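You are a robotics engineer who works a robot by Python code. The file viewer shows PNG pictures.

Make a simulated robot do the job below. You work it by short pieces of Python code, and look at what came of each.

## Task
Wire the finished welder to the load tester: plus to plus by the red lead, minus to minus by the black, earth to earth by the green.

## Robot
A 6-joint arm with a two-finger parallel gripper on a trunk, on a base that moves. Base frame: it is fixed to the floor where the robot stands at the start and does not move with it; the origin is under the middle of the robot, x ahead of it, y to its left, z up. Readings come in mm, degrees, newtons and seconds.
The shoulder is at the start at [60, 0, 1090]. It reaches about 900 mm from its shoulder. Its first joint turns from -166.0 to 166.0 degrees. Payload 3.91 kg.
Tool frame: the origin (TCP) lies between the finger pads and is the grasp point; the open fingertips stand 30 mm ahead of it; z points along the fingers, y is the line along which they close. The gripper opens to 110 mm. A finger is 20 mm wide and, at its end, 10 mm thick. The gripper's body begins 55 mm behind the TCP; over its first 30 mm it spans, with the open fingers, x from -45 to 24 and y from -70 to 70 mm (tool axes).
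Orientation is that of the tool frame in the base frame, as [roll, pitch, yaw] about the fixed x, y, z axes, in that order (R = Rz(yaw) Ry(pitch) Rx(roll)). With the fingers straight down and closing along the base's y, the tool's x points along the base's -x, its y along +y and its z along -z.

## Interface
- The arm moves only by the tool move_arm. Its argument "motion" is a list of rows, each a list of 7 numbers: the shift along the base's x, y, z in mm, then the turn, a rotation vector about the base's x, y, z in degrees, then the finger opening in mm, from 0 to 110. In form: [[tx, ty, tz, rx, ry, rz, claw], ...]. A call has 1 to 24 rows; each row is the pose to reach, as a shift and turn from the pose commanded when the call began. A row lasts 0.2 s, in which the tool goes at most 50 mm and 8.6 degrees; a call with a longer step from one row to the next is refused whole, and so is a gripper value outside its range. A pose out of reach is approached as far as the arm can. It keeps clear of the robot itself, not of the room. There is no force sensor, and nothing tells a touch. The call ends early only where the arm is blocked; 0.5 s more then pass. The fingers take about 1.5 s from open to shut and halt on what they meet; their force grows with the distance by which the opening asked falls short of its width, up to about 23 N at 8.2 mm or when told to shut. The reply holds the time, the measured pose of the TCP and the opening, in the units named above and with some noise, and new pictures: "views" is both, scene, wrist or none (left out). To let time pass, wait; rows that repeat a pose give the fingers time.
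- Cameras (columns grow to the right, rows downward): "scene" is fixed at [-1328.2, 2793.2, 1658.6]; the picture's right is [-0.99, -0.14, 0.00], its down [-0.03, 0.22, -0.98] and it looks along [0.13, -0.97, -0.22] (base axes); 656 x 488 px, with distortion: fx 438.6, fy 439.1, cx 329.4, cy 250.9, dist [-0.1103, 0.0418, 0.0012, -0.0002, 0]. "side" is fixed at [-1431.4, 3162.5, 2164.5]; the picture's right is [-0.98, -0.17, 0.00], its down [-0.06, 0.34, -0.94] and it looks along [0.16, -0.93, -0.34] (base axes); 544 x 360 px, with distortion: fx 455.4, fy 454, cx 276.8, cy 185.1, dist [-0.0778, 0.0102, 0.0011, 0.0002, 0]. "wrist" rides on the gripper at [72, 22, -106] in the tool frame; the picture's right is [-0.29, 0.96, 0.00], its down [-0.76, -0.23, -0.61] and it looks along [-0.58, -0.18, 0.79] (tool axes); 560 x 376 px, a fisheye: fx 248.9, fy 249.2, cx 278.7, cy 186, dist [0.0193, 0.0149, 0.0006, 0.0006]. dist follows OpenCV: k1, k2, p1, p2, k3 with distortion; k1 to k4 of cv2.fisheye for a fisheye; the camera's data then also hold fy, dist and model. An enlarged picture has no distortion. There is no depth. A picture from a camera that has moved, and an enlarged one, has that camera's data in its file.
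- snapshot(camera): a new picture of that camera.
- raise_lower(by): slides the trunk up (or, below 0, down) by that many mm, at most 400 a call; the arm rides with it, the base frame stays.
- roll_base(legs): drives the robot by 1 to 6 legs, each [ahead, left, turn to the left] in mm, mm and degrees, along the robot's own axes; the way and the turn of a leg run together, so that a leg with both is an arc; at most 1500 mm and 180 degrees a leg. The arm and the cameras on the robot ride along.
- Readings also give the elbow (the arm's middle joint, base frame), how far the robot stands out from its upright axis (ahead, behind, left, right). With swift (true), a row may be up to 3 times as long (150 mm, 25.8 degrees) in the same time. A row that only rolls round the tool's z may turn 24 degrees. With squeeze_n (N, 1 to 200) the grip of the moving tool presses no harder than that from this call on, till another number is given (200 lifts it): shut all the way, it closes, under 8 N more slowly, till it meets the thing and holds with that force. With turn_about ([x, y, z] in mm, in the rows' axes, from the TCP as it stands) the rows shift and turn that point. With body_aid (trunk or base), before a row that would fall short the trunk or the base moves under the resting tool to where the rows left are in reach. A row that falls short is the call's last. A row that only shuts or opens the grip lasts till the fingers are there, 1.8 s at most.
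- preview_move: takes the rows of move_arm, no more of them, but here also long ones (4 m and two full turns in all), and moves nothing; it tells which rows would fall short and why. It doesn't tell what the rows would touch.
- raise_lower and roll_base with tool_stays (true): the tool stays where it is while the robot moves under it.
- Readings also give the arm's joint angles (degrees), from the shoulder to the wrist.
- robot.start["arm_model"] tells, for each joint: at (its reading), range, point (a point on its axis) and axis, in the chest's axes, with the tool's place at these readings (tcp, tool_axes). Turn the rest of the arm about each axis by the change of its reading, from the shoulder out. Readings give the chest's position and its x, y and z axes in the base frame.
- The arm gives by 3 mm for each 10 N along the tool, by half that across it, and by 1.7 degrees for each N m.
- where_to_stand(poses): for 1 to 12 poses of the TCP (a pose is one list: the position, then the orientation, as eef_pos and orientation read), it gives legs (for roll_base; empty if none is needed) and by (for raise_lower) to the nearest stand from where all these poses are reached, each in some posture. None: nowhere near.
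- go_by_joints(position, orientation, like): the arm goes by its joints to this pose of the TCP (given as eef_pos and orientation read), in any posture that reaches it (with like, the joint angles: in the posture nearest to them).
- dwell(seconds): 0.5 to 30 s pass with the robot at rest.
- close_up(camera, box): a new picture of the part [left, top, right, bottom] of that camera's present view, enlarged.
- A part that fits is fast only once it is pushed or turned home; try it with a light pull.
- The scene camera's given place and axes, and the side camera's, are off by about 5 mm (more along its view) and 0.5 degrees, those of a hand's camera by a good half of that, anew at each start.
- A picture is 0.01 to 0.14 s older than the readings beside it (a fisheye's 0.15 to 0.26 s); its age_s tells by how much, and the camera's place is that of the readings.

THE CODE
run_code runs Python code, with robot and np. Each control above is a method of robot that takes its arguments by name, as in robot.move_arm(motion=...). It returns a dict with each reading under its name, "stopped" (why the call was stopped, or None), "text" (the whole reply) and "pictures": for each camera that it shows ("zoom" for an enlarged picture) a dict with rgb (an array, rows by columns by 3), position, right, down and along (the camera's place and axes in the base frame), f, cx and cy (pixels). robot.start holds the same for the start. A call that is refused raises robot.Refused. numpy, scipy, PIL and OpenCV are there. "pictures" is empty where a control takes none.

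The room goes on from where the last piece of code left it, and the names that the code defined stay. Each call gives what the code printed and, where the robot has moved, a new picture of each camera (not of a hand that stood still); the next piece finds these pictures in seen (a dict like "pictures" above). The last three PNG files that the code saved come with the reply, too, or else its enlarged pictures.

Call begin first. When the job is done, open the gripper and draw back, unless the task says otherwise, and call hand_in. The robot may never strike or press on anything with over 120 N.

Request:
begin()

```text
The code runs in /workdir/runs/start0.
time: 0.0
eef_pos: [163.6, -280.1, 1206.2]
orientation: [-180.0, 0.0, -180.0]
gripper_width: 109.9
joint angles: [69.7, -1.1, 0.0, 93.0, 0.0, 88.1, -69.7]
elbow: [46.7, 34.9, 1451.8]
trunk travel left (down, up): [-530.0, 60.0]
robot x, y, heading: [1.0, -1.3, -0.1]
stands out: [296.0, 296.0, 296.0, 350.0]
chest position: [-0.0, -0.7, 1089.4]
chest axes: [[1.0, 0.0, 0.0001], [0.0, 1.0, -0.0001], [-0.0001, 0.0001, 1.0]]
at 0 s; pictures: scene, wrist, side
```

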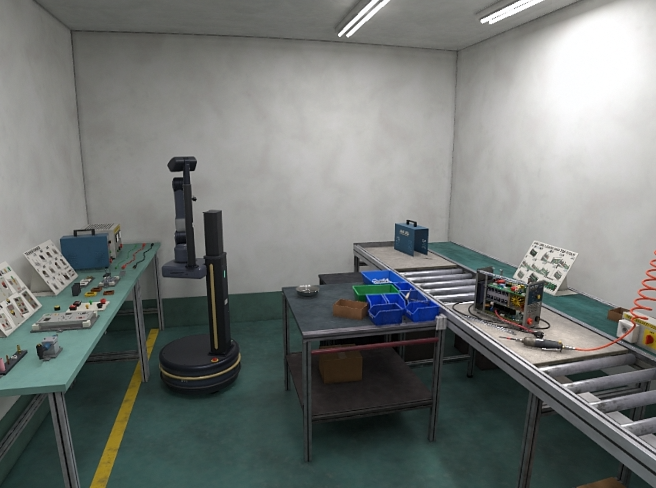

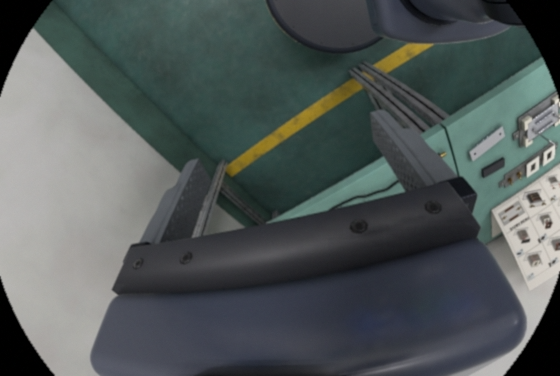

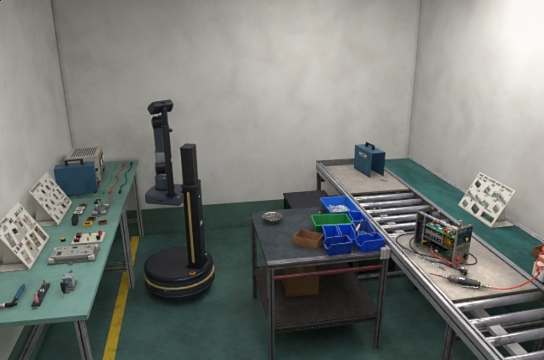

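```python
print(robot.start['arm_model'])
print(robot.start['text'])
from PIL import Image
def save(p,name):
    Image.fromarray(p['rgb']).save(name)
r=robot.close_up(camera='scene',box=[50,205,170,295]); save(r['pictures']['zoom'],'a.png'); print({k:v for k,v in r['pictures']['zoom'].items() if k!='rgb'}, r['pictures']['zoom']['rgb'].shape)
r=robot.close_up(camera='side',box=[45,135,145,215]); save(r['pictures']['zoom'],'b.png')
r=robot.close_up(camera='scene',box=[0,200,260,400]); save(r['pictures']['zoom'],'c.png')
```

```text
{'at': [69.69, -1.05, 0.0, 92.99, 0.0, 88.06, -69.69], 'range': [[-164.0, 164.0], [-84.0, 118.0], [0.0, 0.0], [2.0, 152.0], [-164.0, 164.0], [-115.0, 115.0], [-172.0, 172.0]], 'point': [[60.1, -0.1, -165.5], [60.2, -0.1, 0.2], [59.5, 1.8, 109.3], [47.5, 34.3, 363.5], [84.4, -65.5, 329.9], [163.7, -279.7, 322.1], [163.7, -279.7, 252.1]], 'axis': [[-0.0001, 0.0001, -1.0], [0.9378, 0.3471, -0.0001], [0.0, 0.0, 0.0], [0.9378, 0.3471, -0.0001], [0.3469, -0.9373, -0.034], [0.9378, 0.3471, -0.0002], [-0.0002, 0.0, -1.0]], 'slides': [False, False, False, False, False, False, False], 'tcp': [163.6, -279.7, 117.1], 'tool_axes': [[-1.0, -0.0001, 0.0002], [-0.0001, 1.0, 0.0], [-0.0002, 0.0, -1.0]]}
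time: 0.0
eef_pos: [163.6, -280.1, 1206.2]
orientation: [-180.0, 0.0, -180.0]
gripper_width: 109.9
joint angles: [69.7, -1.1, 0.0, 93.0, 0.0, 88.1, -69.7]
elbow: [46.7, 34.9, 1451.8]
trunk travel left (down, up): [-530.0, 60.0]
robot x, y, heading: [1.0, -1.3, -0.1]
stands out: [296.0, 296.0, 296.0, 350.0]
chest position: [-0.0, -0.7, 1089.4]
chest axes: [[1.0, 0.0, 0.0001], [0.0, 1.0, -0.0001], [-0.0001, 0.0001, 1.0]]
{'position': array([-1328.2,  2793.2,  1658.6]), 'right': array([-0.9907, -0.1362,  0.    ]), 'down': array([-0.03  ,  0.2181, -0.9755]), 'along': array([ 0.1329, -0.9664, -0.2201]), 'f': 2218.6, 'cx': 1473.9, 'cy': 250.4, 'age_s': 0.101} (489, 656, 3)
at 0 s; pictures: a.png, b.png, c.png
```

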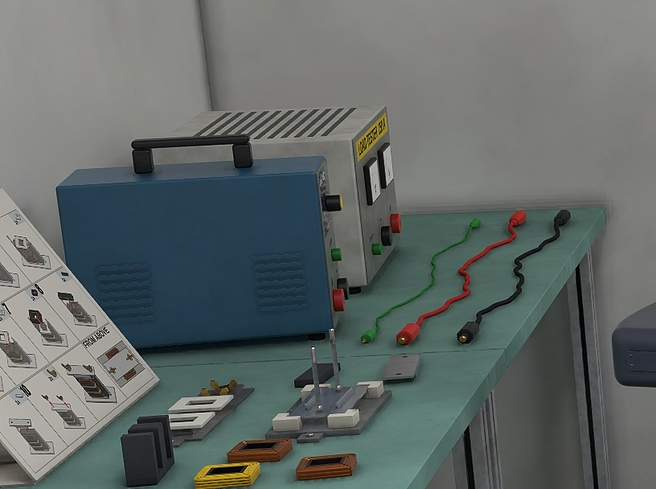

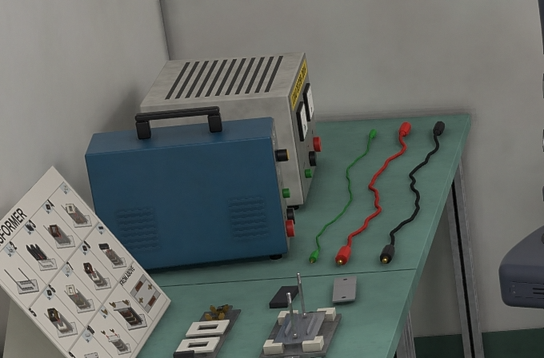

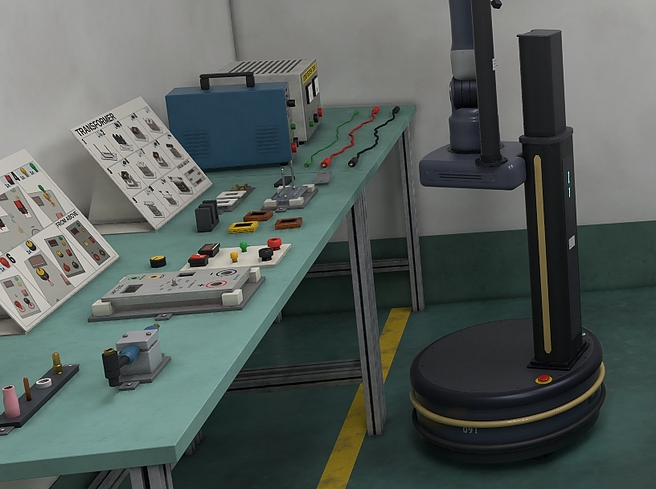

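```python
import cv2, time, pickle
from scipy.spatial.transform import Rotation as Rot
np.set_printoptions(precision=1,suppress=True,linewidth=160)
def ray(p,u,v):
    if 'dist' in p and p.get('dist') is not None:
        K=np.array([[p['f'],0,p['cx']],[0,p.get('fy',p['f']),p['cy']],[0,0,1.]])
        pt=np.array([[[u,v]]],float)
        if 'fish' in str(p.get('model','')):
            x,y=cv2.fisheye.undistortPoints(pt,K,np.array(p['dist'],float))[0,0]
        else:
            x,y=cv2.undistortPoints(pt,K,np.array(p['dist'],float))[0,0]
    else:
        x=(u-p['cx'])/p['f']; y=(v-p['cy'])/p.get('fy',p['f'])
    d=np.array(p['right'])*x+np.array(p['down'])*y+np.array(p['along'])
    return np.array(p['position'],float), d/np.linalg.norm(d)
def proj(p,X):
    X=np.array(X,float).reshape(-1,3)-np.array(p['position'])
    c=np.stack([X@np.array(p['right']),X@np.array(p['down']),X@np.array(p['along'])],1)
    K=np.array([[p['f'],0,p['cx']],[0,p.get('fy',p['f']),p['cy']],[0,0,1.]])
    if 'dist' in p and p.get('dist') is not None:
        if 'fish' in str(p.get('model','')):
            return cv2.fisheye.projectPoints(c.reshape(-1,1,3),np.zeros(3),np.zeros(3),K,np.array(p['dist'],float))[0].reshape(-1,2)
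        return cv2.projectPoints(c,np.zeros(3),np.zeros(3),K,np.array(p['dist'],float))[0].reshape(-1,2)
    return np.stack([c[:,0]/c[:,2]*p['f']+p['cx'],c[:,1]/c[:,2]*p.get('fy',p['f'])+p['cy']],1)
def tri(*obs):
    A=np.zeros((3,3));b=np.zeros(3);rs=[]
    for p,u,v in obs:
        o,d=ray(p,u,v);M=np.eye(3)-np.outer(d,d);A+=M;b+=M@o;rs.append((o,M))
    X=np.linalg.solve(A,b)
    return X,np.array([np.linalg.norm(M@(X-o)) for o,M in rs])
def onplane(p,u,v,val,ax=2):
    o,d=ray(p,u,v);return o+d*(val-o[ax])/d[ax]
def zoom(cam,box,name=None):
    p=robot.close_up(camera=cam,box=list(box))['pictures']['zoom']
    if name: save(p,name)
    return p
A=zoom('scene',[50,205,170,295]);B=zoom('side',[45,135,145,215])
for n,a,b in [('green near',(367,338),(314,257)),('red near',(408,334),(343,256)),('black near',(468,333),(387,255)),('green far',(476,223),(373,134)),('red far',(518,218),(404,129)),('black far',(562,217),(439,128)),('corner',(606,209),(471,114)),('wred',(341,299),(292,228)),('tred',(398,223),(318,144)),('wtop',(324,157),(273,118)),('ttop',(386,107),(305,53))]:
    print(n,*tri((A,*a),(B,*b)))
print({k:v for k,v in robot.start['pictures']['wrist'].items() if k!='rgb'})
print(robot.start.keys())
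```

```text
green near [454.1 226.8 924.1] [20.5 20.5]
red near [399.9 223.2 929.4] [19.1 19.1]
black near [333.3 195.9 925.7] [19.4 19.4]
green far [ 707.1 -438.7  928.8] [23. 23.]
red far [ 663.4 -486.2  927.9] [22.8 22.8]
black far [ 594.3 -501.4  928.8] [24.3 24.3]
corner [ 608.5 -666.9  908.6] [26.5 26.5]
wred [497. 211. 970.] [19.3 19.3]
tred [ 705.2 -234.3  971.6] [21.4 21.4]
wtop [ 562.7  119.5 1139. ] [19.6 19.6]
ttop [ 747.  -298.5 1137. ] [21.9 21.9]
{'position': array([  90.6, -258.4, 1313.8]), 'right': array([ 0.3,  1. , -0. ]), 'down': array([ 0.8, -0.2,  0.6]), 'along': array([ 0.6, -0.2, -0.8]), 'f': 248.9, 'cx': 278.7, 'cy': 186.0, 'fy': 249.2, 'dist': array([0., 0., 0., 0.]), 'model': 'fisheye', 'age_s': 0.177}
dict_keys(['stopped', 'text', 'time', 'eef_pos', 'orientation', 'gripper_width', 'joint angles', 'elbow', 'trunk travel left (down, up)', 'robot x, y, heading', 'stands out', 'chest position', 'chest axes', 'pictures', 'arm_model'])
at 0 s; pictures: 005_zoom.png, 006_zoom.png
```

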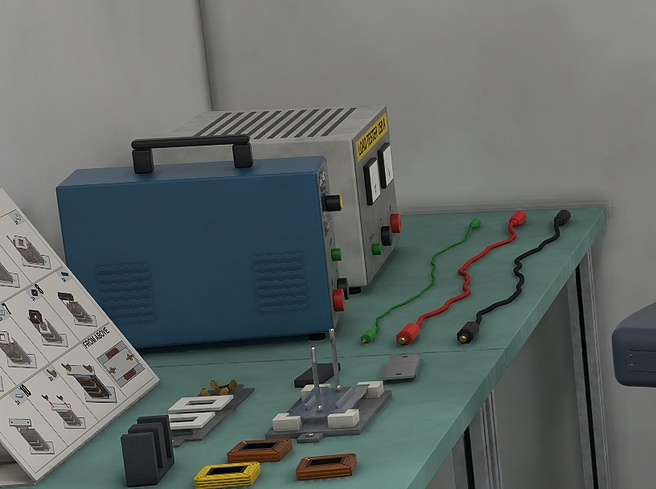

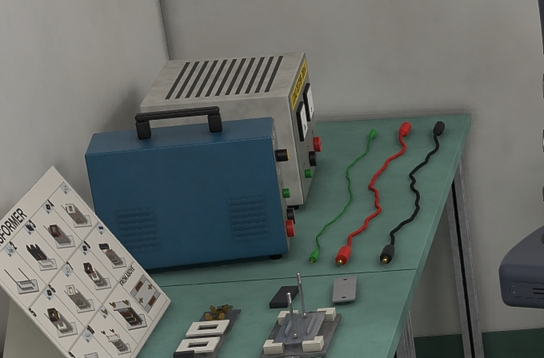

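```python
np.set_printoptions(precision=2,suppress=True,linewidth=160)
R0=np.diag([-1.,1,-1])
def Rm(o): return Rot.from_euler('xyz',o,degrees=True).as_matrix()
def Rv(v): return Rot.from_rotvec(np.array(v,float),degrees=True).as_matrix()
def eul(R): return Rot.from_matrix(R).as_euler('xyz',degrees=True)
class S: pass
st=S(); st.p=np.array(robot.start['eef_pos'],float); st.R=Rm(robot.start['orientation']); st.g=110.; st.last=robot.start
def sync(r):
    st.p=np.array(r['eef_pos'],float); st.R=Rm(r['orientation']); st.last=r
def rep(r):
    e=np.array(r['eef_pos'])-st.p
    er=Rot.from_matrix(Rm(r['orientation'])@st.R.T).as_rotvec(degrees=True)
    print('t',r['time'],'pos',r['eef_pos'],'ori',r['orientation'],'err',e,er,'g',r['gripper_width'],'J',r['joint angles'],'stopped',r['stopped'])
def rows_to(p,R,g,step=40,rstep=7):
    dp=np.array(p,float)-st.p; rv=Rot.from_matrix(R@st.R.T).as_rotvec(degrees=True)
    n=max(1,int(np.ceil(max(np.linalg.norm(dp)/step,np.linalg.norm(rv)/rstep))))
    return [list(dp*(i+1)/n)+list(rv*(i+1)/n)+[g] for i in range(n)]
def go(p=None,R=None,g=None,step=40,rstep=7,hold=0,views='none',quiet=False,**kw):
    p=st.p.copy() if p is None else np.array(p,float); R=st.R.copy() if R is None else R; g=st.g if g is None else g
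    while True:
        rows=rows_to(p,R,g,step,rstep)
        last=len(rows)+hold<=24
        if last: rows=rows+[rows[-1]]*hold
        else: rows=rows[:20]
        r=robot.move_arm(motion=[[float(x) for x in w] for w in rows],views=views if last else 'none',**kw)
        st.p=st.p+np.array(rows[-1][:3]); st.R=Rv(rows[-1][3:6])@st.R; st.g=g; st.last=r
        if r['stopped']:
            print('STOPPED',r['text']); rep(r); sync(r); return r
        if last: break
    if not quiet: rep(r)
    return r
def prev(p,R):
    dp=np.array(p,float)-st.p; rv=Rot.from_matrix(R@st.R.T).as_rotvec(degrees=True)
    r=robot.preview_move(motion=[[float(x) for x in list(dp)+list(rv)+[st.g]]]); print(r['text']); return r
def snap(name=None,cam='wrist'):
    p=robot.snapshot(camera=cam)['pictures'][cam]
    if name: save(p,name)
    return p
prev([300,-250,1230],Rv([0,-25,0])@R0)
r=go([300,-250,1230],Rv([0,-25,0])@R0)
print(r['text'])
```

```text
every row is in reach
t 1.3 pos [299.1, -249.3, 1231.7] ori [-179.9, 24.8, 180.0] err [-0.9  0.7  1.7] [-0.09  0.2  -0.04] g 109.9 J [58.4, -2.0, 0.0, 92.9, 21.6, 76.4, -61.2] stopped None
time: 1.3
eef_pos: [299.1, -249.3, 1231.7]
orientation: [-179.9, 24.8, 180.0]
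gripper_width: 109.9
joint angles: [58.4, -2.0, 0.0, 92.9, 21.6, 76.4, -61.2]
elbow: [38.9, 33.0, 1453.7]
joints allow a turn about the tool's z of: [230.0, -110.0]
trunk travel left (down, up): [-530.0, 60.0]
robot x, y, heading: [1.0, -1.3, -0.1]
stands out: [321.0, 296.0, 296.0, 319.0]
chest position: [0.1, -0.6, 1089.4]
chest axes: [[1.0, 0.0, 0.0001], [0.0, 1.0, -0.0001], [-0.0001, 0.0001, 1.0]]
at 1 s; pictures: scene, wrist, side
```

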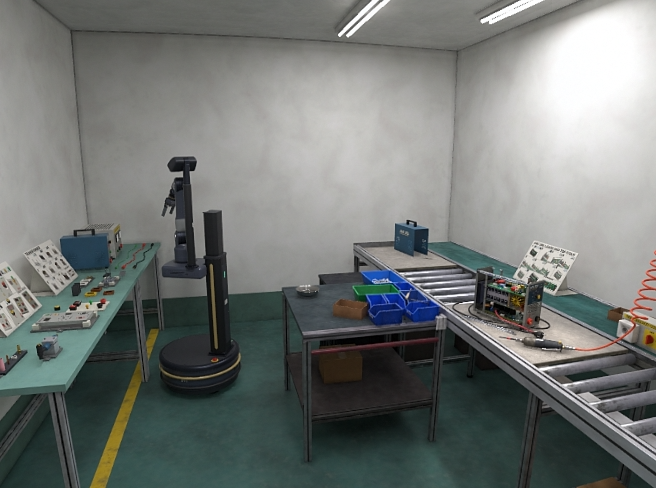

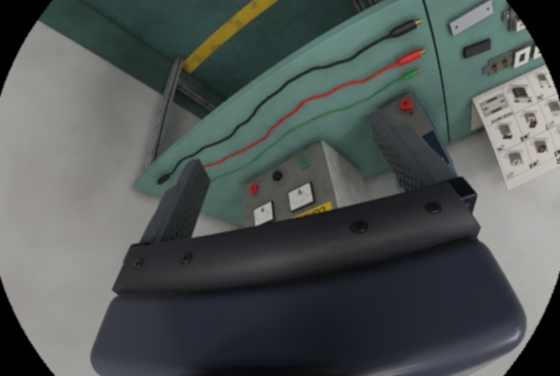

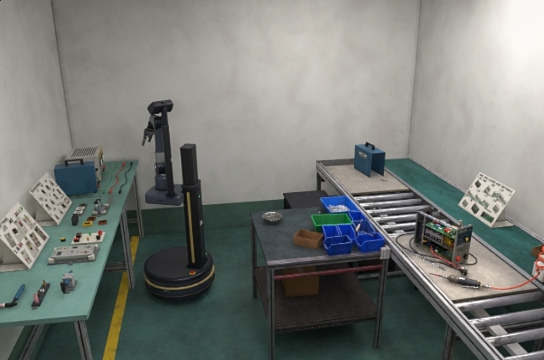

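```python
V={}
V['a']=snap()
go([400,-250,1230],Rv([0,-45,0])@R0)
V['b']=snap('a.png')
go([400,-50,1230],Rv([0,-45,0])@R0)
V['c']=snap('b.png')
```

```text
t 2.4 pos [400.8, -250.5, 1230.3] ori [-179.8, 44.9, -179.8] err [ 0.8 -0.5  0.3] [-0.14  0.1   0.06] g 109.9 J [52.0, 3.0, 0.0, 95.5, 41.1, 57.7, -67.3] stopped None
t 4.1 pos [398.4, -48.9, 1229.8] ori [-179.8, 44.9, -179.8] err [-1.6  1.1 -0.2] [-0.14  0.1   0.06] g 109.9 J [14.3, -16.6, 0.0, 110.8, 14.8, 42.7, -21.2] stopped None
at 4 s; pictures: scene, wrist, side, a.png, b.png
```

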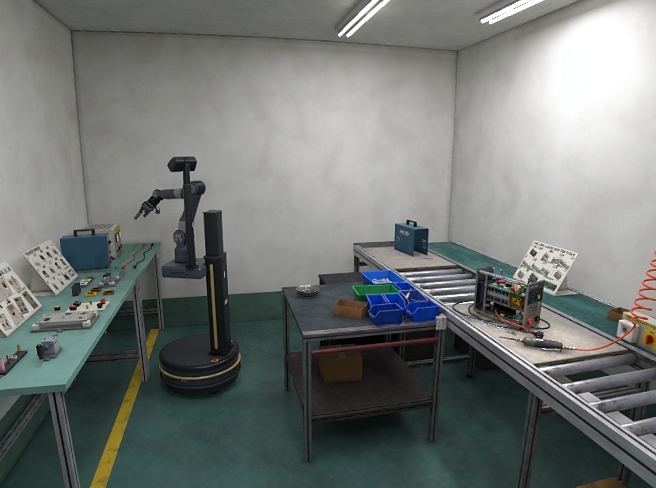

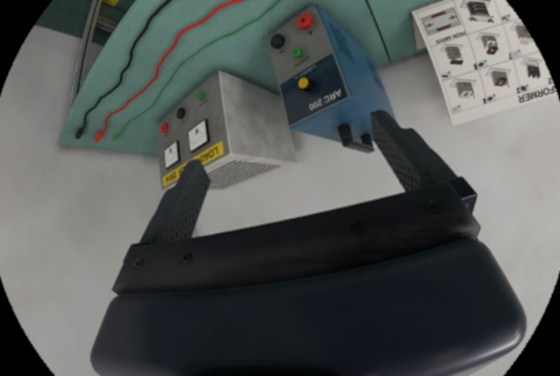

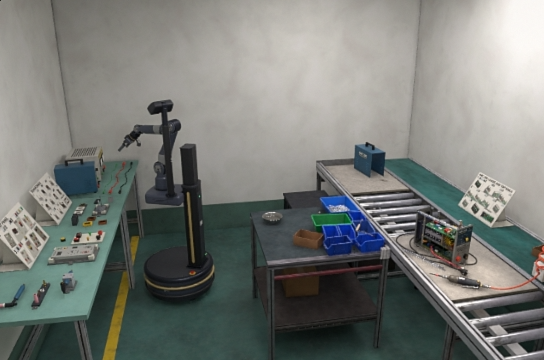

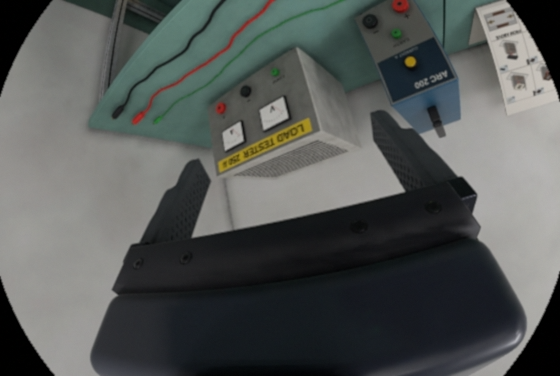

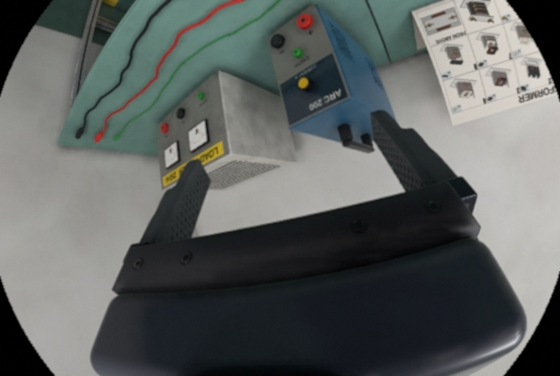

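```python
a,b,c=V['a'],V['b'],V['c']
for n,obs in [('t red',[(a,254,188),(b,221,108),(c,165,128)]),('t black',[(a,277,176),(b,246,92),(c,181,114)]),('t green',[(a,305,162),(b,276,72),(c,201,96)]),
 ('w red',[(a,406,104),(b,401,4),(c,305,20)]),('w black',[(b,370,21),(c,278,41)]),('w green',[(b,397,34),(c,298,52)]),('knob',[(b,410,62),(c,304,83)]),
 ('black far',[(a,163,179),(b,118,112),(c,79,133)]),('red far',[(b,138,118),(c,99,137)]),('green far',[(b,158,120),(c,118,137)]),('corner',[(a,134,187),(b,88,126),(c,58,146)])]:
    print(n,*tri(*obs))
for n,u,v in [('bk',403,30),('rd',409,58),('gn',409,75)]:
    print(n,onplane(a,u,v,870))
```

```text
t red [ 874.52 -452.64  901.75] [3.07 1.69 3.51]
t black [ 827.75 -360.49  906.38] [3.04 1.66 3.97]
t green [ 774.66 -265.93  912.39] [6.06 2.81 5.17]
w red [643.18  20.46 902.86] [3.39 1.1  3.71]
w black [687.39 -41.42 896.27] [1.69 1.69]
w green [666.39 -10.11 956.84] [2.93 2.93]
knob [ 659.66  -16.51 1030.21] [1.94 1.94]
black far [ 744.78 -731.31  858.13] [3.76 1.57 4.97]
red far [ 834.74 -732.09  844.41] [2.02 2.02]
green far [ 907.56 -704.39  834.7 ] [2.92 2.92]
corner [ 736.28 -863.43  858.49] [4.29 3.24 1.98]
bk [458.36   9.71 870.  ]
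rd [533.51  31.26 870.  ]
gn [584.74  37.68 870.  ]
at 4 s; pictures: none, as the robot has not moved
```

```python
def ortho(p,z,x0,x1,y0,y1,s=1.0,F=None):
    # picture: up=+x (of frame F), left=+y
    xs=np.arange(x1,x0,-1/s); ys=np.arange(y1,y0,-1/s)
    X,Y=np.meshgrid(xs,ys,indexing='ij')
    P=np.stack([X.ravel(),Y.ravel(),np.full(X.size,z)],1)
    if F is not None: P=F(P)
    uv=proj(p,P).reshape(X.shape+(2,)).astype(np.float32)
    return cv2.remap(p['rgb'],uv[...,0],uv[...,1],cv2.INTER_CUBIC)
go([520,-150,1200],Rv([0,0,20])@Rv([0,-20,0])@R0)
V['d']=snap('a.png')
V['dz']=zoom('wrist',[130,0,430,200],'b.png')
go([600,-400,1200],Rv([0,0,20])@Rv([0,-20,0])@R0)
V['e']=snap()
V['ez']=zoom('wrist',[130,0,430,200],'c.png')
```

```text
t 6.1 pos [519.4, -148.6, 1201.4] ori [179.8, 20.1, -160.1] err [-0.6  1.4  1.4] [ 0.21 -0.03 -0.03] g 109.9 J [23.9, 20.0, 0.0, 73.1, 14.6, 72.8, -46.4] stopped None
t 8.4 pos [597.5, -395.5, 1199.2] ori [179.9, 19.9, -160.0] err [-2.5  4.5 -0.8] [0.05 0.13 0.03] g 109.9 J [41.6, 63.5, 0.0, 1.7, 18.0, 104.2, -55.5] stopped None
at 8 s; pictures: scene, wrist, side, a.png, b.png, c.png
```

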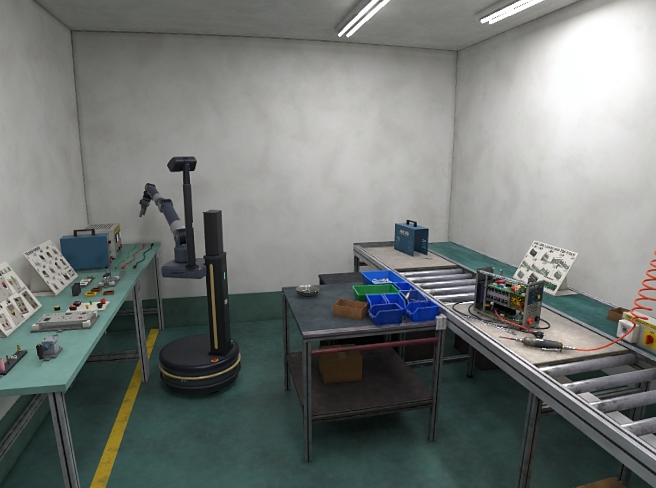

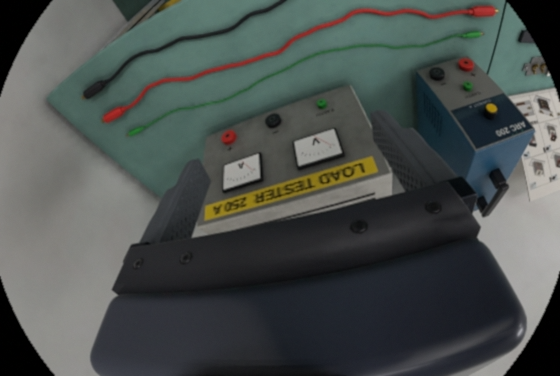

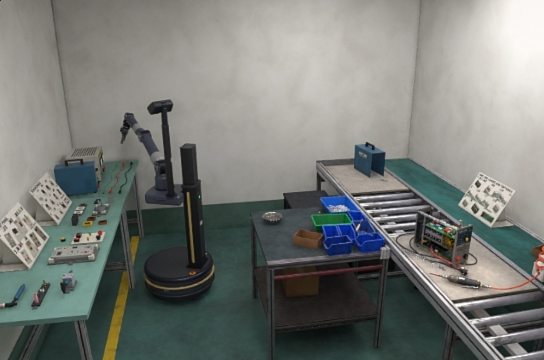

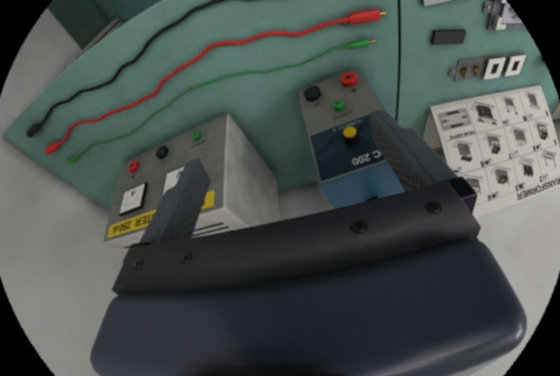

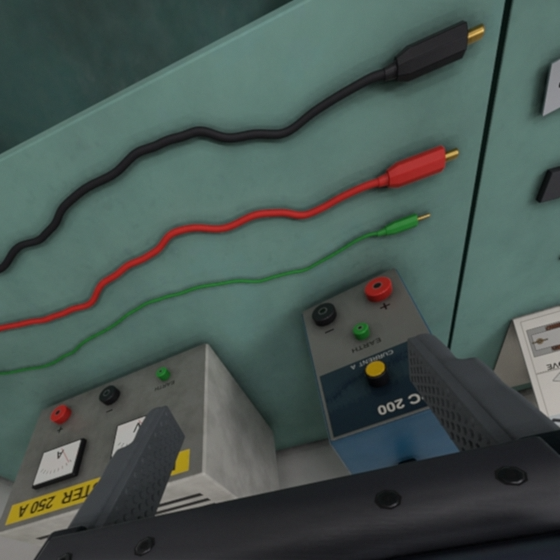

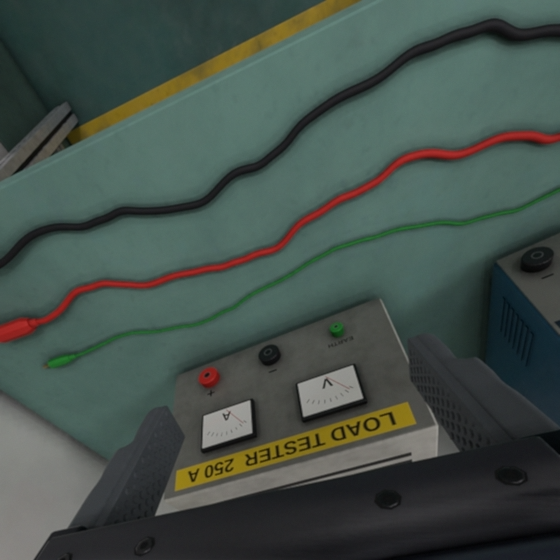

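```python
d,e,dz,ez=V['d'],V['e'],V['dz'],V['ez']
for n,obs in [('t red',[(dz,61,413),(ez,208,377)]),('t black',[(dz,109,394),(ez,269,355)]),('t green',[(dz,163,374),(ez,336,329)]),
 ('w red',[(dz,378,288),(e,465,64)]),('w black',[(dz,324,314),(ez,537,258)]),('w green',[(dz,361,330),(e,467,86)]),
 ('t corner',[(dz,207,344),(ez,380,297)]),('corner',[(d,3,136),(e,47,100),(a,134,187),(b,88,126),(c,58,146)]),('red tip',[(dz,458,152),(e,498,10),(a,426,51)]),('green tip',[(dz,430,216),(e,488,32)]),('red neck',[(dz,380,183),(e,463,13)]),('black far',[(d,33,130),(e,94,89)]),('red far',[(d,53,148),(e,113,114)]),('green far',[(d,73,159),(e,135,131)])]:
    print(n,*tri(*obs))
for p,u,v in [(dz,0,155),(dz,290,2),(ez,0,183),(ez,380,0)]: print(onplane(p,u,v,850))
m=np.hstack([ortho(p,860,300,1100,-900,200,0.7) for p in (a,)])
Image.fromarray(m).save('a.png')
```

```text
t red [ 862.66 -452.52  903.11] [0.91 0.91]
t black [ 816.81 -361.45  906.9 ] [1.2 1.2]
t green [ 773.7 -271.7  907.9] [0.45 0.45]
w red [640.38  15.57 903.01] [0.23 0.23]
w black [674.26 -47.6  906.92] [0.35 0.35]
w green [658.3  -15.76 961.59] [0.39 0.39]
t corner [ 750.7  -206.2   869.72] [0.98 0.98]
corner [ 739.15 -868.43  856.21] [2.21 2.11 4.64 3.04 2.09]
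red tip [514.73  66.12 873.35] [1.25 3.28 4.4 ]
green tip [565.25  55.57 883.2 ] [2.35 2.35]
red neck [552.59   4.93 843.76] [0.33 0.33]
black far [ 736.03 -728.92  860.22] [0.46 0.46]
red far [ 814.98 -717.28  852.68] [0.96 0.96]
green far [ 879.22 -686.88  844.39] [0.4 0.4]
[ 541.95 -378.1   850.  ]
[ 437.26 -109.96  850.  ]
[ 642.35 -636.95  850.  ]
[ 508.47 -284.54  850.  ]
at 8 s; pictures: a.png
```

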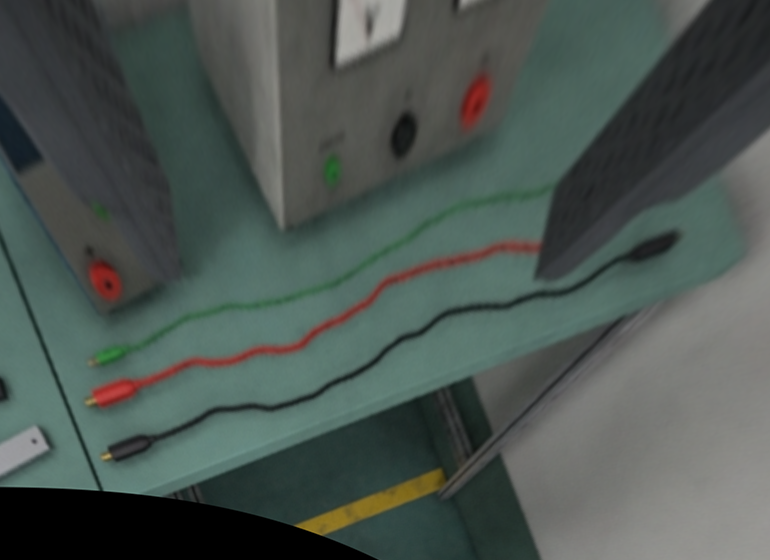

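```python
go([380,-150,1200],Rv([0,-20,0])@R0)
r=robot.roll_base(legs=[[0,0,21.3]]); print(r['text']); 
r=robot.roll_base(legs=[[0,-430,0]]); print(r['text']); sync(r)
```

```text
t 11.4 pos [377.7, -142.5, 1200.5] ori [179.9, 20.2, 179.7] err [-2.3  7.5  0.5] [ 0.09 -0.2  -0.27] g 109.9 J [30.2, -2.6, 0.0, 97.6, 10.9, 67.9, -32.7] stopped None
time: 12.9
eef_pos: [403.5, 1.9, 1202.3]
orientation: [179.9, 20.1, -159.1]
gripper_width: 109.9
joint angles: [30.2, -2.6, 0.0, 97.6, 10.8, 67.8, -32.6]
elbow: [10.1, 28.9, 1451.1]
trunk travel left (down, up): [-530.0, 60.0]
robot x, y, heading: [1.8, -4.3, 20.7]
stands out: [399.0, 296.0, 296.0, 296.0]
chest position: [1.2, 0.6, 1089.9]
chest axes: [[0.9334, 0.3589, 0.0], [-0.3589, 0.9334, -0.0003], [0.0, 0.0003, 1.0]]
time: 15.6
eef_pos: [558.1, -404.3, 1201.3]
orientation: [180.0, 20.1, -159.4]
gripper_width: 109.9
joint angles: [30.3, -2.6, 0.0, 97.6, 10.9, 67.9, -32.7]
elbow: [163.6, -373.9, 1451.0]
trunk travel left (down, up): [-530.0, 60.0]
robot x, y, heading: [153.4, -402.8, 21.0]
stands out: [399.0, 296.0, 296.0, 296.0]
chest position: [155.4, -403.7, 1090.4]
chest axes: [[0.9346, 0.3556, 0.0], [-0.3556, 0.9346, -0.0005], [-0.0002, 0.0005, 1.0]]
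at 16 s; pictures: scene, wrist, side
```

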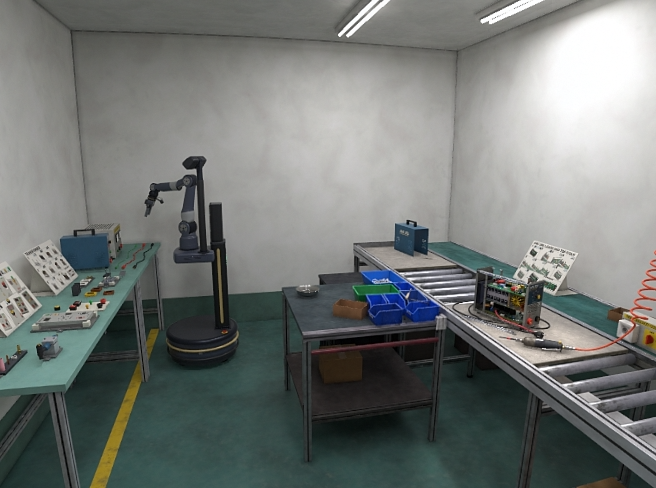

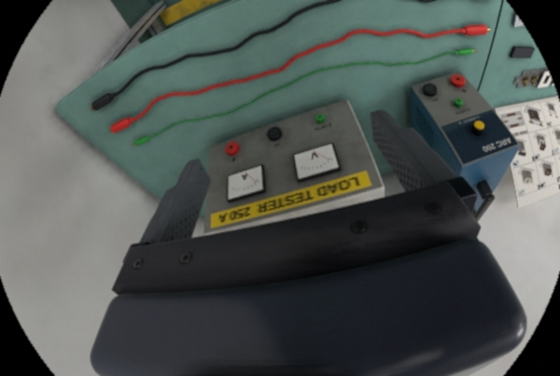

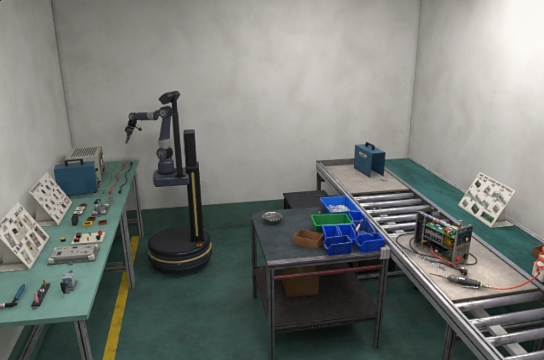

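```python
Rb=Rv([0,0,21.3])
def W(u,v=None,z=None):
    x=np.array(u,float) if v is None else np.array([u,v,z],float)
    return x@Rb.T
def toB(X): return np.array(X,float)@Rb
def Rt(yaw,tilt,flip=False):
    return Rb@Rv([0,0,yaw])@Rv([0,-tilt,0])@R0@(Rv([0,0,180]) if flip else np.eye(3))
def zat(X,half=50,name=None,cam='wrist'):
    p=snap(cam=cam); u,v=proj(p,X)[0]
    H,Wd=p['rgb'].shape[:2]
    u=min(max(u,half),Wd-half); v=min(max(v,half),H-half)
    return zoom(cam,[float(u-half),float(v-half),float(u+half),float(v+half)],name)
go(W(500,-260,1150),Rt(0,40))
go(W(520,-270,1000),Rt(0,45))
V['w1']=zat(W(605,-253,925),60,'a.png')
V['p1']=zat(W(500,-170,865),60,'b.png')
V['s1']=zoom('scene',[100,190,200,280],'c.png')
```

```text
t 18.6 pos [561.1, -61.2, 1148.0] ori [-180.0, 40.2, -158.3] err [ 0.81 -0.59 -2.  ] [ 0.07 -0.19  0.4 ] g 109.9 J [-29.2, 12.6, 0.0, 97.8, -30.7, 37.0, 47.9] stopped None
t 19.9 pos [582.5, -61.3, 998.6] ori [-179.9, 44.8, -158.4] err [-0.06  1.37 -1.4 ] [-0.14  0.16  0.23] g 109.9 J [-27.5, 30.7, 0.0, 108.5, -92.5, 18.6, 112.3] stopped None
at 20 s; pictures: scene, wrist, side, a.png, b.png, c.png
```

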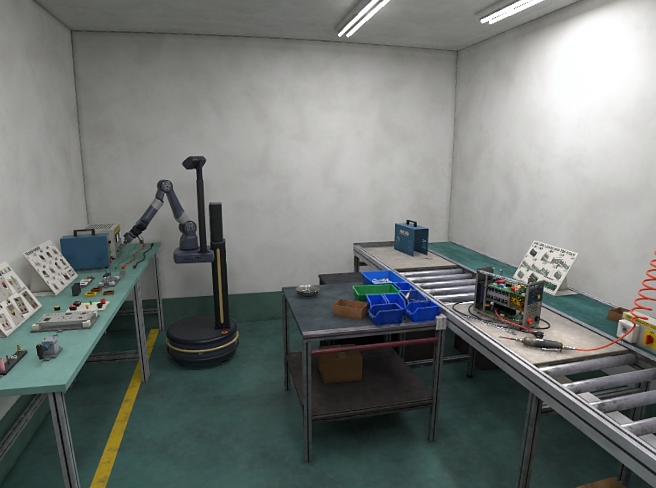

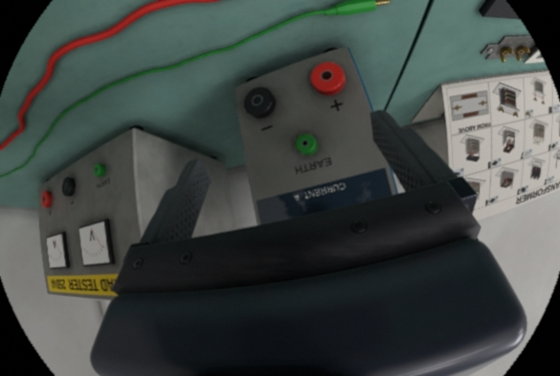

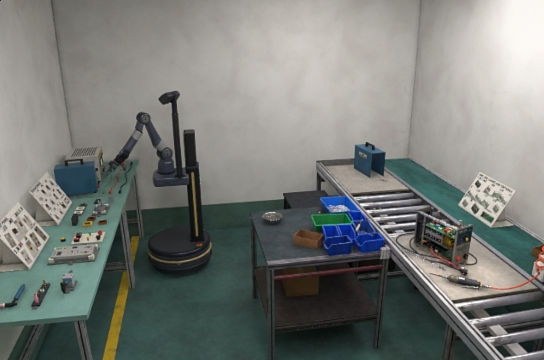

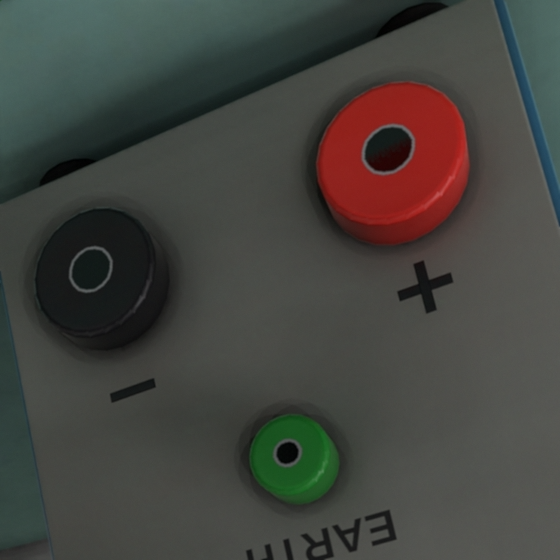

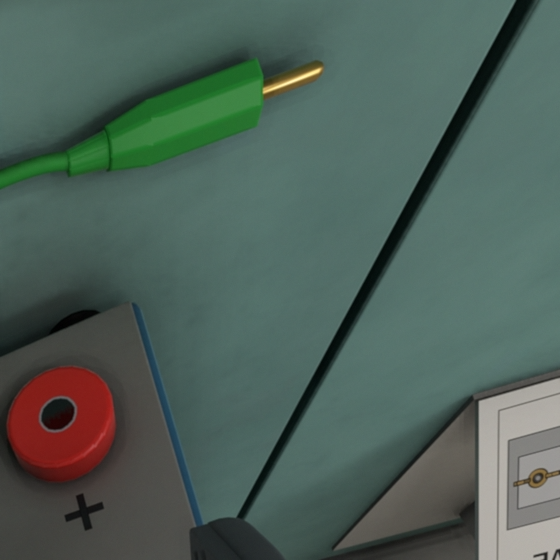

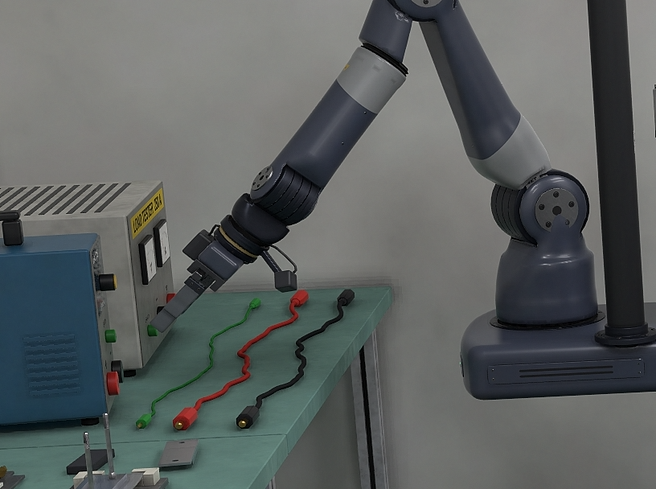

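```python
np.set_printoptions(precision=4,suppress=True,linewidth=160)
for i in range(6):
    r=robot.snapshot(camera='wrist'); p=r['pictures']['wrist']; print(p['position'],p['along'],p['right'],r.get('eef_pos'),r.get('orientation'),r.get('time'))
print(r['text'])
for i in range(4):
    r=robot.dwell(seconds=0.5); print(r['eef_pos'],r['orientation'],r['joint angles'],r['chest position'],r['chest axes'][0])
print(p['dist'],V['w1']['f'],V['w1']['cx'],V['w1']['along'],V['w1']['position'])
np.set_printoptions(precision=2,suppress=True,linewidth=160)
AM=robot.start['arm_model']
def fk(q):
    T=np.eye(4);pts=[]
    for i in range(7):
        ax=np.array(AM['axis'][i],float);pt=np.array(AM['point'][i],float)
        pts.append(T[:3,:3]@pt+T[:3,3])
        if np.linalg.norm(ax)<.5: continue
        R=Rv(ax/np.linalg.norm(ax)*(q[i]-AM['at'][i]));M=np.eye(4);M[:3,:3]=R;M[:3,3]=pt-R@pt;T=T@M
    return T[:3,:3]@np.array(AM['tcp'])+T[:3,3],T[:3,:3]@np.array(AM['tool_axes']).T,pts
C=np.array(r['chest axes']).T;cp=np.array(r['chest position'])
p_,R_,_=fk(r['joint angles']);print(C@p_+cp,eul(C@R_))
from scipy.optimize import least_squares
def ik(p,R,q0,cp,C):
    pl=C.T@(p-cp);Rl=C.T@R
    def f(x):
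        q=np.insert(x,2,0);a,b,_=fk(q)
        return np.r_[a-pl,Rot.from_matrix(b@Rl.T).as_rotvec()*200]
    s=least_squares(f,np.delete(np.array(q0,float),2))
    return np.insert(s.x,2,0),np.linalg.norm(s.fun)
for dz_ in (0,-100,-200):
  for vb in (-430,-600):
    print('trunk',dz_,'base v',vb)
    cp_=W(0,vb,1090+dz_)
    for n,P_,Rr in [('pick near',W(500,-170,880),Rt(90,35)),('w+',W(560,-218,923),Rt(5,35)),('wE',W(570,-254,980),Rt(5,35)),('tE',W(590,-534,923),Rt(5,35)),('t+',W(600,-735,923),Rt(5,35)),('pick far',W(500,-940,880),Rt(-90,35))]:
        q,e_=ik(P_,Rr,[0,40,0,80,0,30,0],cp_,Rb); print('  ',n,q.round(0),round(e_,1))
```

```text
[ 457.1  -89.1 1022.9] [ 0.9695  0.191  -0.1531] [-0.1581  0.9662  0.2036] None None None
[ 457.1  -89.1 1022.9] [ 0.9695  0.191  -0.1531] [-0.1581  0.9662  0.2036] None None None
[ 457.1  -89.1 1022.9] [ 0.9695  0.191  -0.1531] [-0.1581  0.9662  0.2036] None None None
[ 457.1  -89.1 1022.9] [ 0.9695  0.191  -0.1531] [-0.1581  0.9662  0.2036] None None None
[ 457.1  -89.1 1022.9] [ 0.9695  0.191  -0.1531] [-0.1581  0.9662  0.2036] None None None
[ 457.1  -89.1 1022.9] [ 0.9695  0.191  -0.1531] [-0.1581  0.9662  0.2036] None None None
taken
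[582.4, -61.3, 999.1] [-179.8, 44.8, -158.3] [-27.5, 30.7, 0.0, 108.5, -92.4, 18.7, 112.2] [155.8, -402.6, 1089.8] [0.9346, 0.3557, -0.0005]
[583.0, -61.8, 997.8] [-179.8, 44.8, -158.3] [-27.5, 30.7, 0.0, 108.5, -92.3, 18.7, 112.2] [155.8, -402.6, 1089.8] [0.9346, 0.3557, -0.0005]
[583.0, -61.8, 997.8] [-179.8, 44.8, -158.3] [-27.5, 30.7, 0.0, 108.5, -92.3, 18.7, 112.2] [155.8, -402.6, 1089.8] [0.9346, 0.3557, -0.0005]
[583.0, -61.8, 997.8] [-179.8, 44.8, -158.3] [-27.5, 30.7, 0.0, 108.5, -92.3, 18.7, 112.2] [155.8, -402.6, 1089.8] [0.9346, 0.3557, -0.0005]
[0.0193 0.0149 0.0006 0.0006] 997.0 180.2 [ 0.9695  0.191  -0.1531] [ 457.1  -89.1 1022.9]
[583.86 -62.22 998.53] [-179.85   44.84 -158.49]
trunk 0 base v -430
   pick near [ -18.   54.    0.   88.   56.   41. -116.] 0.0
   w+ [-28.  45.   0.  94. -60.  15.  79.] 0.0
   wE [-23.  38.   0.  95. -37.  17.  50.] 0.0
   tE [ 15.  45.   0.  95.  61.  13. -77.] 0.0
   t+ [ 37.  55.   0.  73.  45.  33. -76.] 0.0
   pick far [ 42.  68.   0.  56. -42.  40.  77.] 0.0
trunk 0 base v -600
   pick near [-35.  61.   0.  69.  49.  38. -92.] 0.0
   w+ [-44.  56.   0.  71. -44.  32.  73.] 0.0
   wE [-41.  48.   0.  75. -37.  33.  63.] 0.0
   tE [ -8.  44.   0.  98. -24.   4.  26.] 0.0
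   t+ [ 19.  47.   0.  91.  56.  16. -75.] 0.0
   pick far [ 27.  57.   0.  81. -55.  39. 106.] 0.0
trunk -100 base v -430
   pick near [ -18.   42.    0.   87.   46.   49. -102.] 0.0
   w+ [-28.  34.   0.  92. -32.  25.  48.] 0.0
   wE [-23.  27.   0.  90. -20.  31.  32.] 0.0
   tE [ 15.  33.   0.  93.  30.  24. -45.] 0.0
   t+ [ 37.  46.   0.  71.  35.  42. -64.] 0.0
   pick far [ 42.  58.   0.  55. -35.  48.  68.] 0.0
trunk -100 base v -600
   pick near [-35.  51.   0.  69.  41.  46. -80.] 0.0
   w+ [-44.  46.   0.  69. -33.  41.  60.] 0.0
   wE [-41.  40.   0.  70. -28.  44.  51.] 0.0
   tE [-8. 32.  0. 95. -5. 18.  7.] 0.0
   t+ [ 19.  35.   0.  89.  31.  27. -48.] 0.0
   pick far [ 27.  45.   0.  80. -45.  47.  93.] 0.0
trunk -200 base v -430
   pick near [-18.  32.   0.  82.  39.  60. -90.] 0.0
   w+ [-28.  25.   0.  85. -21.  39.  35.] 0.0
   wE [-23.  21.   0.  80. -14.  46.  25.] 0.0
   tE [ 15.  24.   0.  86.  19.  38. -32.] 0.0
   t+ [ 37.  39.   0.  63.  28.  54. -54.] 0.0
   pick far [ 42.  51.   0.  50. -30.  58.  60.] 0.0
trunk -200 base v -600
   pick near [-35.  43.   0.  64.  34.  56. -70.] 0.0
   w+ [-44.  40.   0.  62. -27.  53.  51.] 0.0
   wE [-41.  35.   0.  60. -23.  58.  43.] 0.0
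   tE [-8. 23.  0. 88. -3. 34.  4.] 0.0
   t+ [ 19.  27.   0.  82.  21.  40. -36.] 0.0
   pick far [ 27.  36.   0.  75. -38.  57.  81.] 0.0
at 22 s; pictures: scene, wrist, side
```

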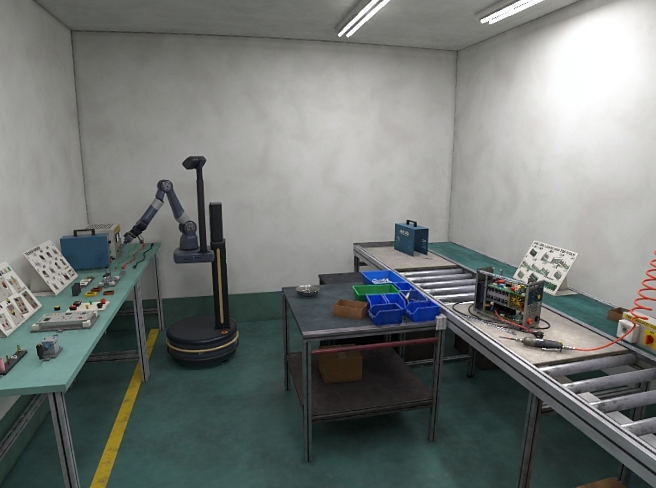

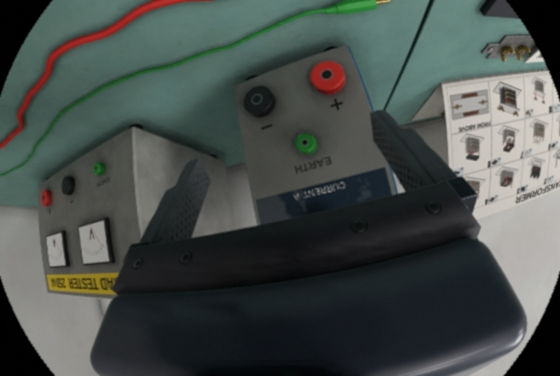

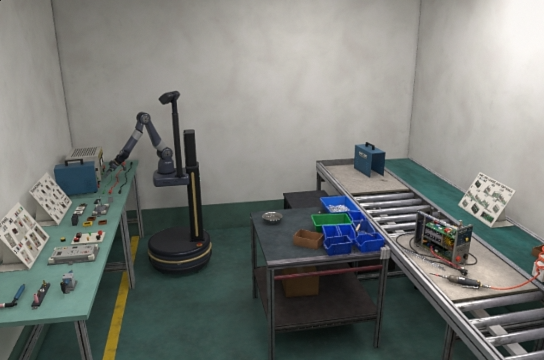

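```python
go(W(470,-270,1080),Rt(0,35))
go(W(470,-270,1250),Rt(0,35))
r=robot.raise_lower(by=-200); sync(r); rep(r)
r=robot.roll_base(legs=[[0,-100,0]]); sync(r); print(r['text'])
print(toB(st.p))
```

```text
t 23.0 pos [535.6, -80.0, 1079.4] ori [-180.0, 35.3, -158.6] err [-0.37  0.83 -0.6 ] [ 0.11 -0.28  0.1 ] g 109.9 J [-29.4, 15.1, 0.0, 106.7, -33.0, 30.7, 53.4] stopped None
t 24.6 pos [536.0, -82.1, 1247.7] ori [-180.0, 35.3, -158.7] err [ 0.03 -1.27 -2.3 ] [ 0.11 -0.28 -0.  ] g 109.9 J [-29.2, 4.8, 0.0, 86.7, -19.0, 58.3, 34.4] stopped None
t 27.6 pos [538.4, -81.2, 1049.4] ori [-180.0, 35.3, -158.7] err [0. 0. 0.] [0. 0. 0.] g 109.9 J [-29.2, 5.0, 0.0, 86.7, -19.1, 58.0, 34.5] stopped None
time: 29.0
eef_pos: [570.8, -175.3, 1048.2]
orientation: [-180.0, 35.3, -158.7]
gripper_width: 109.9
joint angles: [-29.2, 4.8, 0.0, 86.9, -19.1, 58.0, 34.5]
elbow: [248.1, -476.3, 1259.0]
trunk travel left (down, up): [-332.0, 258.0]
robot x, y, heading: [189.0, -495.8, 20.5]
stands out: [498.0, 296.0, 296.0, 296.0]
chest position: [190.3, -496.7, 891.1]
chest axes: [[0.9346, 0.3557, -0.0002], [-0.3557, 0.9346, -0.0006], [0.0, 0.0007, 1.0]]
[ 468.13 -370.67 1048.2 ]
at 29 s; pictures: scene, wrist, side
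```

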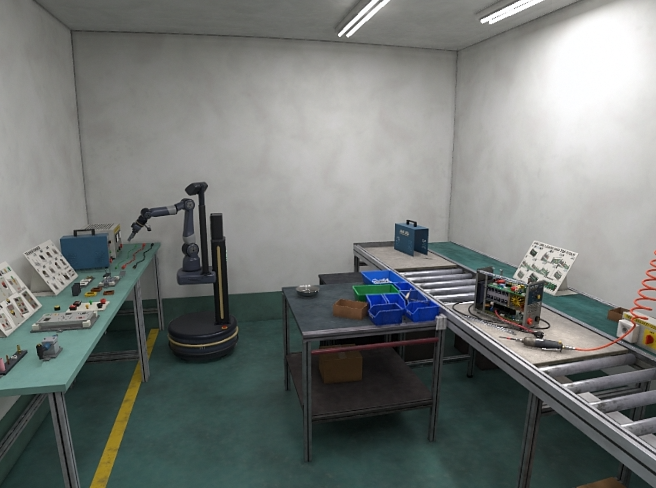

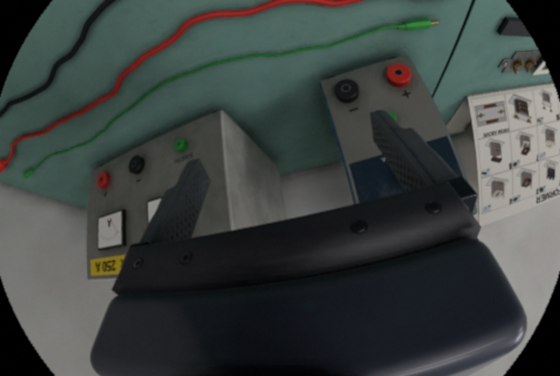

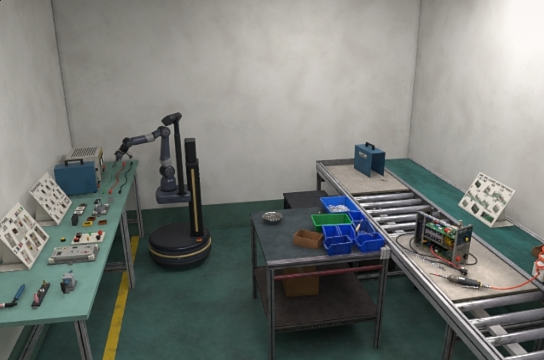

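```python
SOCK={'w+':W(602.5,-218,905),'w-':W(611,-289,906),'wE':W(607.8,-253.7,961),'tE':W(622.5,-534,907),'t-':W(630,-633,906),'t+':W(639.7,-735,905)}
def settle():
    r=robot.dwell(seconds=0.6); st.last=r; return r
def zat2(p,X,half=46):
    u,v=proj(p,X)[0]; H,Wd=p['rgb'].shape[:2]
    if not(0<=u<Wd and 0<=v<H): return None
    u=min(max(u,half),Wd-half); v=min(max(v,half),H-half)
    return zoom('wrist',[float(u-half),float(v-half),float(u+half),float(v+half)])
CAL=[]
def calview(p,R,names):
    go(p,R,quiet=True); r=settle(); rep(r); s=snap()
    e={'r':{k:v for k,v in r.items() if k!='pictures'},'cmd':(st.p.copy(),st.R.copy()),'s':s,'z':{}}
    for n in names:
        z=zat2(s,SOCK[n])
        if z is not None: e['z'][n]=z
    CAL.append(e)
Wn=['w+','w-','wE'];Tn=['tE','t-','t+']
calview(W(520,-260,980),Rt(5,40),Wn)
calview(W(530,-260,940),Rt(5,35),Wn)
calview(W(520,-300,960),Rt(35,40),Wn)
calview(W(520,-220,960),Rt(-25,40),Wn+['tE'])
calview(W(450,-270,950),Rt(0,45),Wn)
calview(W(500,-430,960),Rt(0,40),Wn+Tn)
calview(W(550,-540,940),Rt(5,35),Tn)
calview(W(550,-640,940),Rt(5,35),Tn)
calview(W(560,-740,940),Rt(5,35),Tn)
calview(W(540,-680,980),Rt(35,40),Tn)
calview(W(540,-600,980),Rt(-25,40),Tn)
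def sheet(ims,cols=6,size=200,name='a.png'):
    ims=[cv2.resize(i,(size,size),interpolation=cv2.INTER_AREA) for i in ims]
    while len(ims)%cols: ims.append(np.zeros_like(ims[0]))
    Image.fromarray(np.vstack([np.hstack(ims[i:i+cols]) for i in range(0,len(ims),cols)])).save(name)
sheet([z['rgb'] for e in CAL for z in e['z'].values()])
```

```text
t 30.8 pos [580.2, -51.4, 981.3] ori [-180.0, 39.7, -153.8] err [1.28 1.95 1.3 ] [-0.13  0.27 -0.1 ] g 109.9 J [-38.5, 21.2, 0.0, 81.5, -28.8, 46.3, 47.5] stopped None
t 32.9 pos [588.8, -49.5, 941.1] ori [179.9, 35.0, -153.9] err [0.56 0.22 1.1 ] [ 0.07  0.04 -0.14] g 109.9 J [-36.8, 25.5, 0.0, 80.9, -24.8, 45.5, 44.6] stopped None
t 35.6 pos [594.5, -89.8, 961.0] ori [179.9, 39.8, -123.9] err [1.05 0.82 1.  ] [-0.12  0.18 -0.14] g 109.9 J [-24.2, 17.1, 0.0, 90.4, 13.2, 33.9, -19.5] stopped None
t 38.5 pos [564.8, -14.0, 960.9] ori [-179.6, 40.0, 176.4] err [0.41 2.08 0.9 ] [-0.31  0.02 -0.16] g 109.9 J [-47.4, 34.3, 0.0, 66.1, -40.3, 70.7, 82.8] stopped None
t 40.3 pos [517.2, -88.1, 951.1] ori [-180.0, 44.7, -158.7] err [-0.14 -0.01  1.1 ] [-0.11  0.28 -0.  ] g 109.9 J [-46.9, 14.5, 0.0, 97.6, -47.0, 44.2, 74.3] stopped None
t 42.2 pos [621.8, -217.4, 960.3] ori [-179.8, 40.1, -158.5] err [-0.24  1.6   0.3 ] [-0.11 -0.15  0.07] g 109.9 J [-18.9, 8.0, 0.0, 101.2, -21.4, 34.0, 32.1] stopped None
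t 44.0 pos [711.0, -302.0, 940.2] ori [-179.9, 35.0, -153.9] err [2.41 1.33 0.2 ] [-0.07 -0.04 -0.26] g 109.9 J [2.1, 16.0, 0.0, 93.4, 7.1, 36.1, -11.9] stopped None
t 45.8 pos [748.0, -396.4, 940.4] ori [180.0, 35.0, -153.9] err [3.09 0.09 0.4 ] [ 0.  -0.  -0.2] g 109.9 J [16.8, 18.6, 0.0, 90.1, 19.5, 40.1, -33.6] stopped None
t 48.0 pos [791.8, -485.3, 941.5] ori [180.0, 35.0, -153.9] err [1.25 0.73 1.5 ] [ 0.  -0.  -0.2] g 109.9 J [28.7, 25.6, 0.0, 80.7, 26.0, 46.7, -47.4] stopped None
t 50.2 pos [751.1, -436.4, 981.0] ori [-179.8, 40.0, -123.7] err [0.98 0.99 1.  ] [-0.09 -0.13 -0.13] g 109.9 J [29.9, 23.0, 0.0, 79.1, 40.0, 65.0, -78.7] stopped None
t 53.1 pos [721.7, -361.6, 980.5] ori [-180.0, 39.7, 176.3] err [0.64 1.26 0.5 ] [0.02 0.3  0.  ] g 109.9 J [1.2, 12.3, 0.0, 92.5, -23.2, 40.0, 36.4] stopped None
at 53 s; pictures: scene, wrist, side, a.png
```

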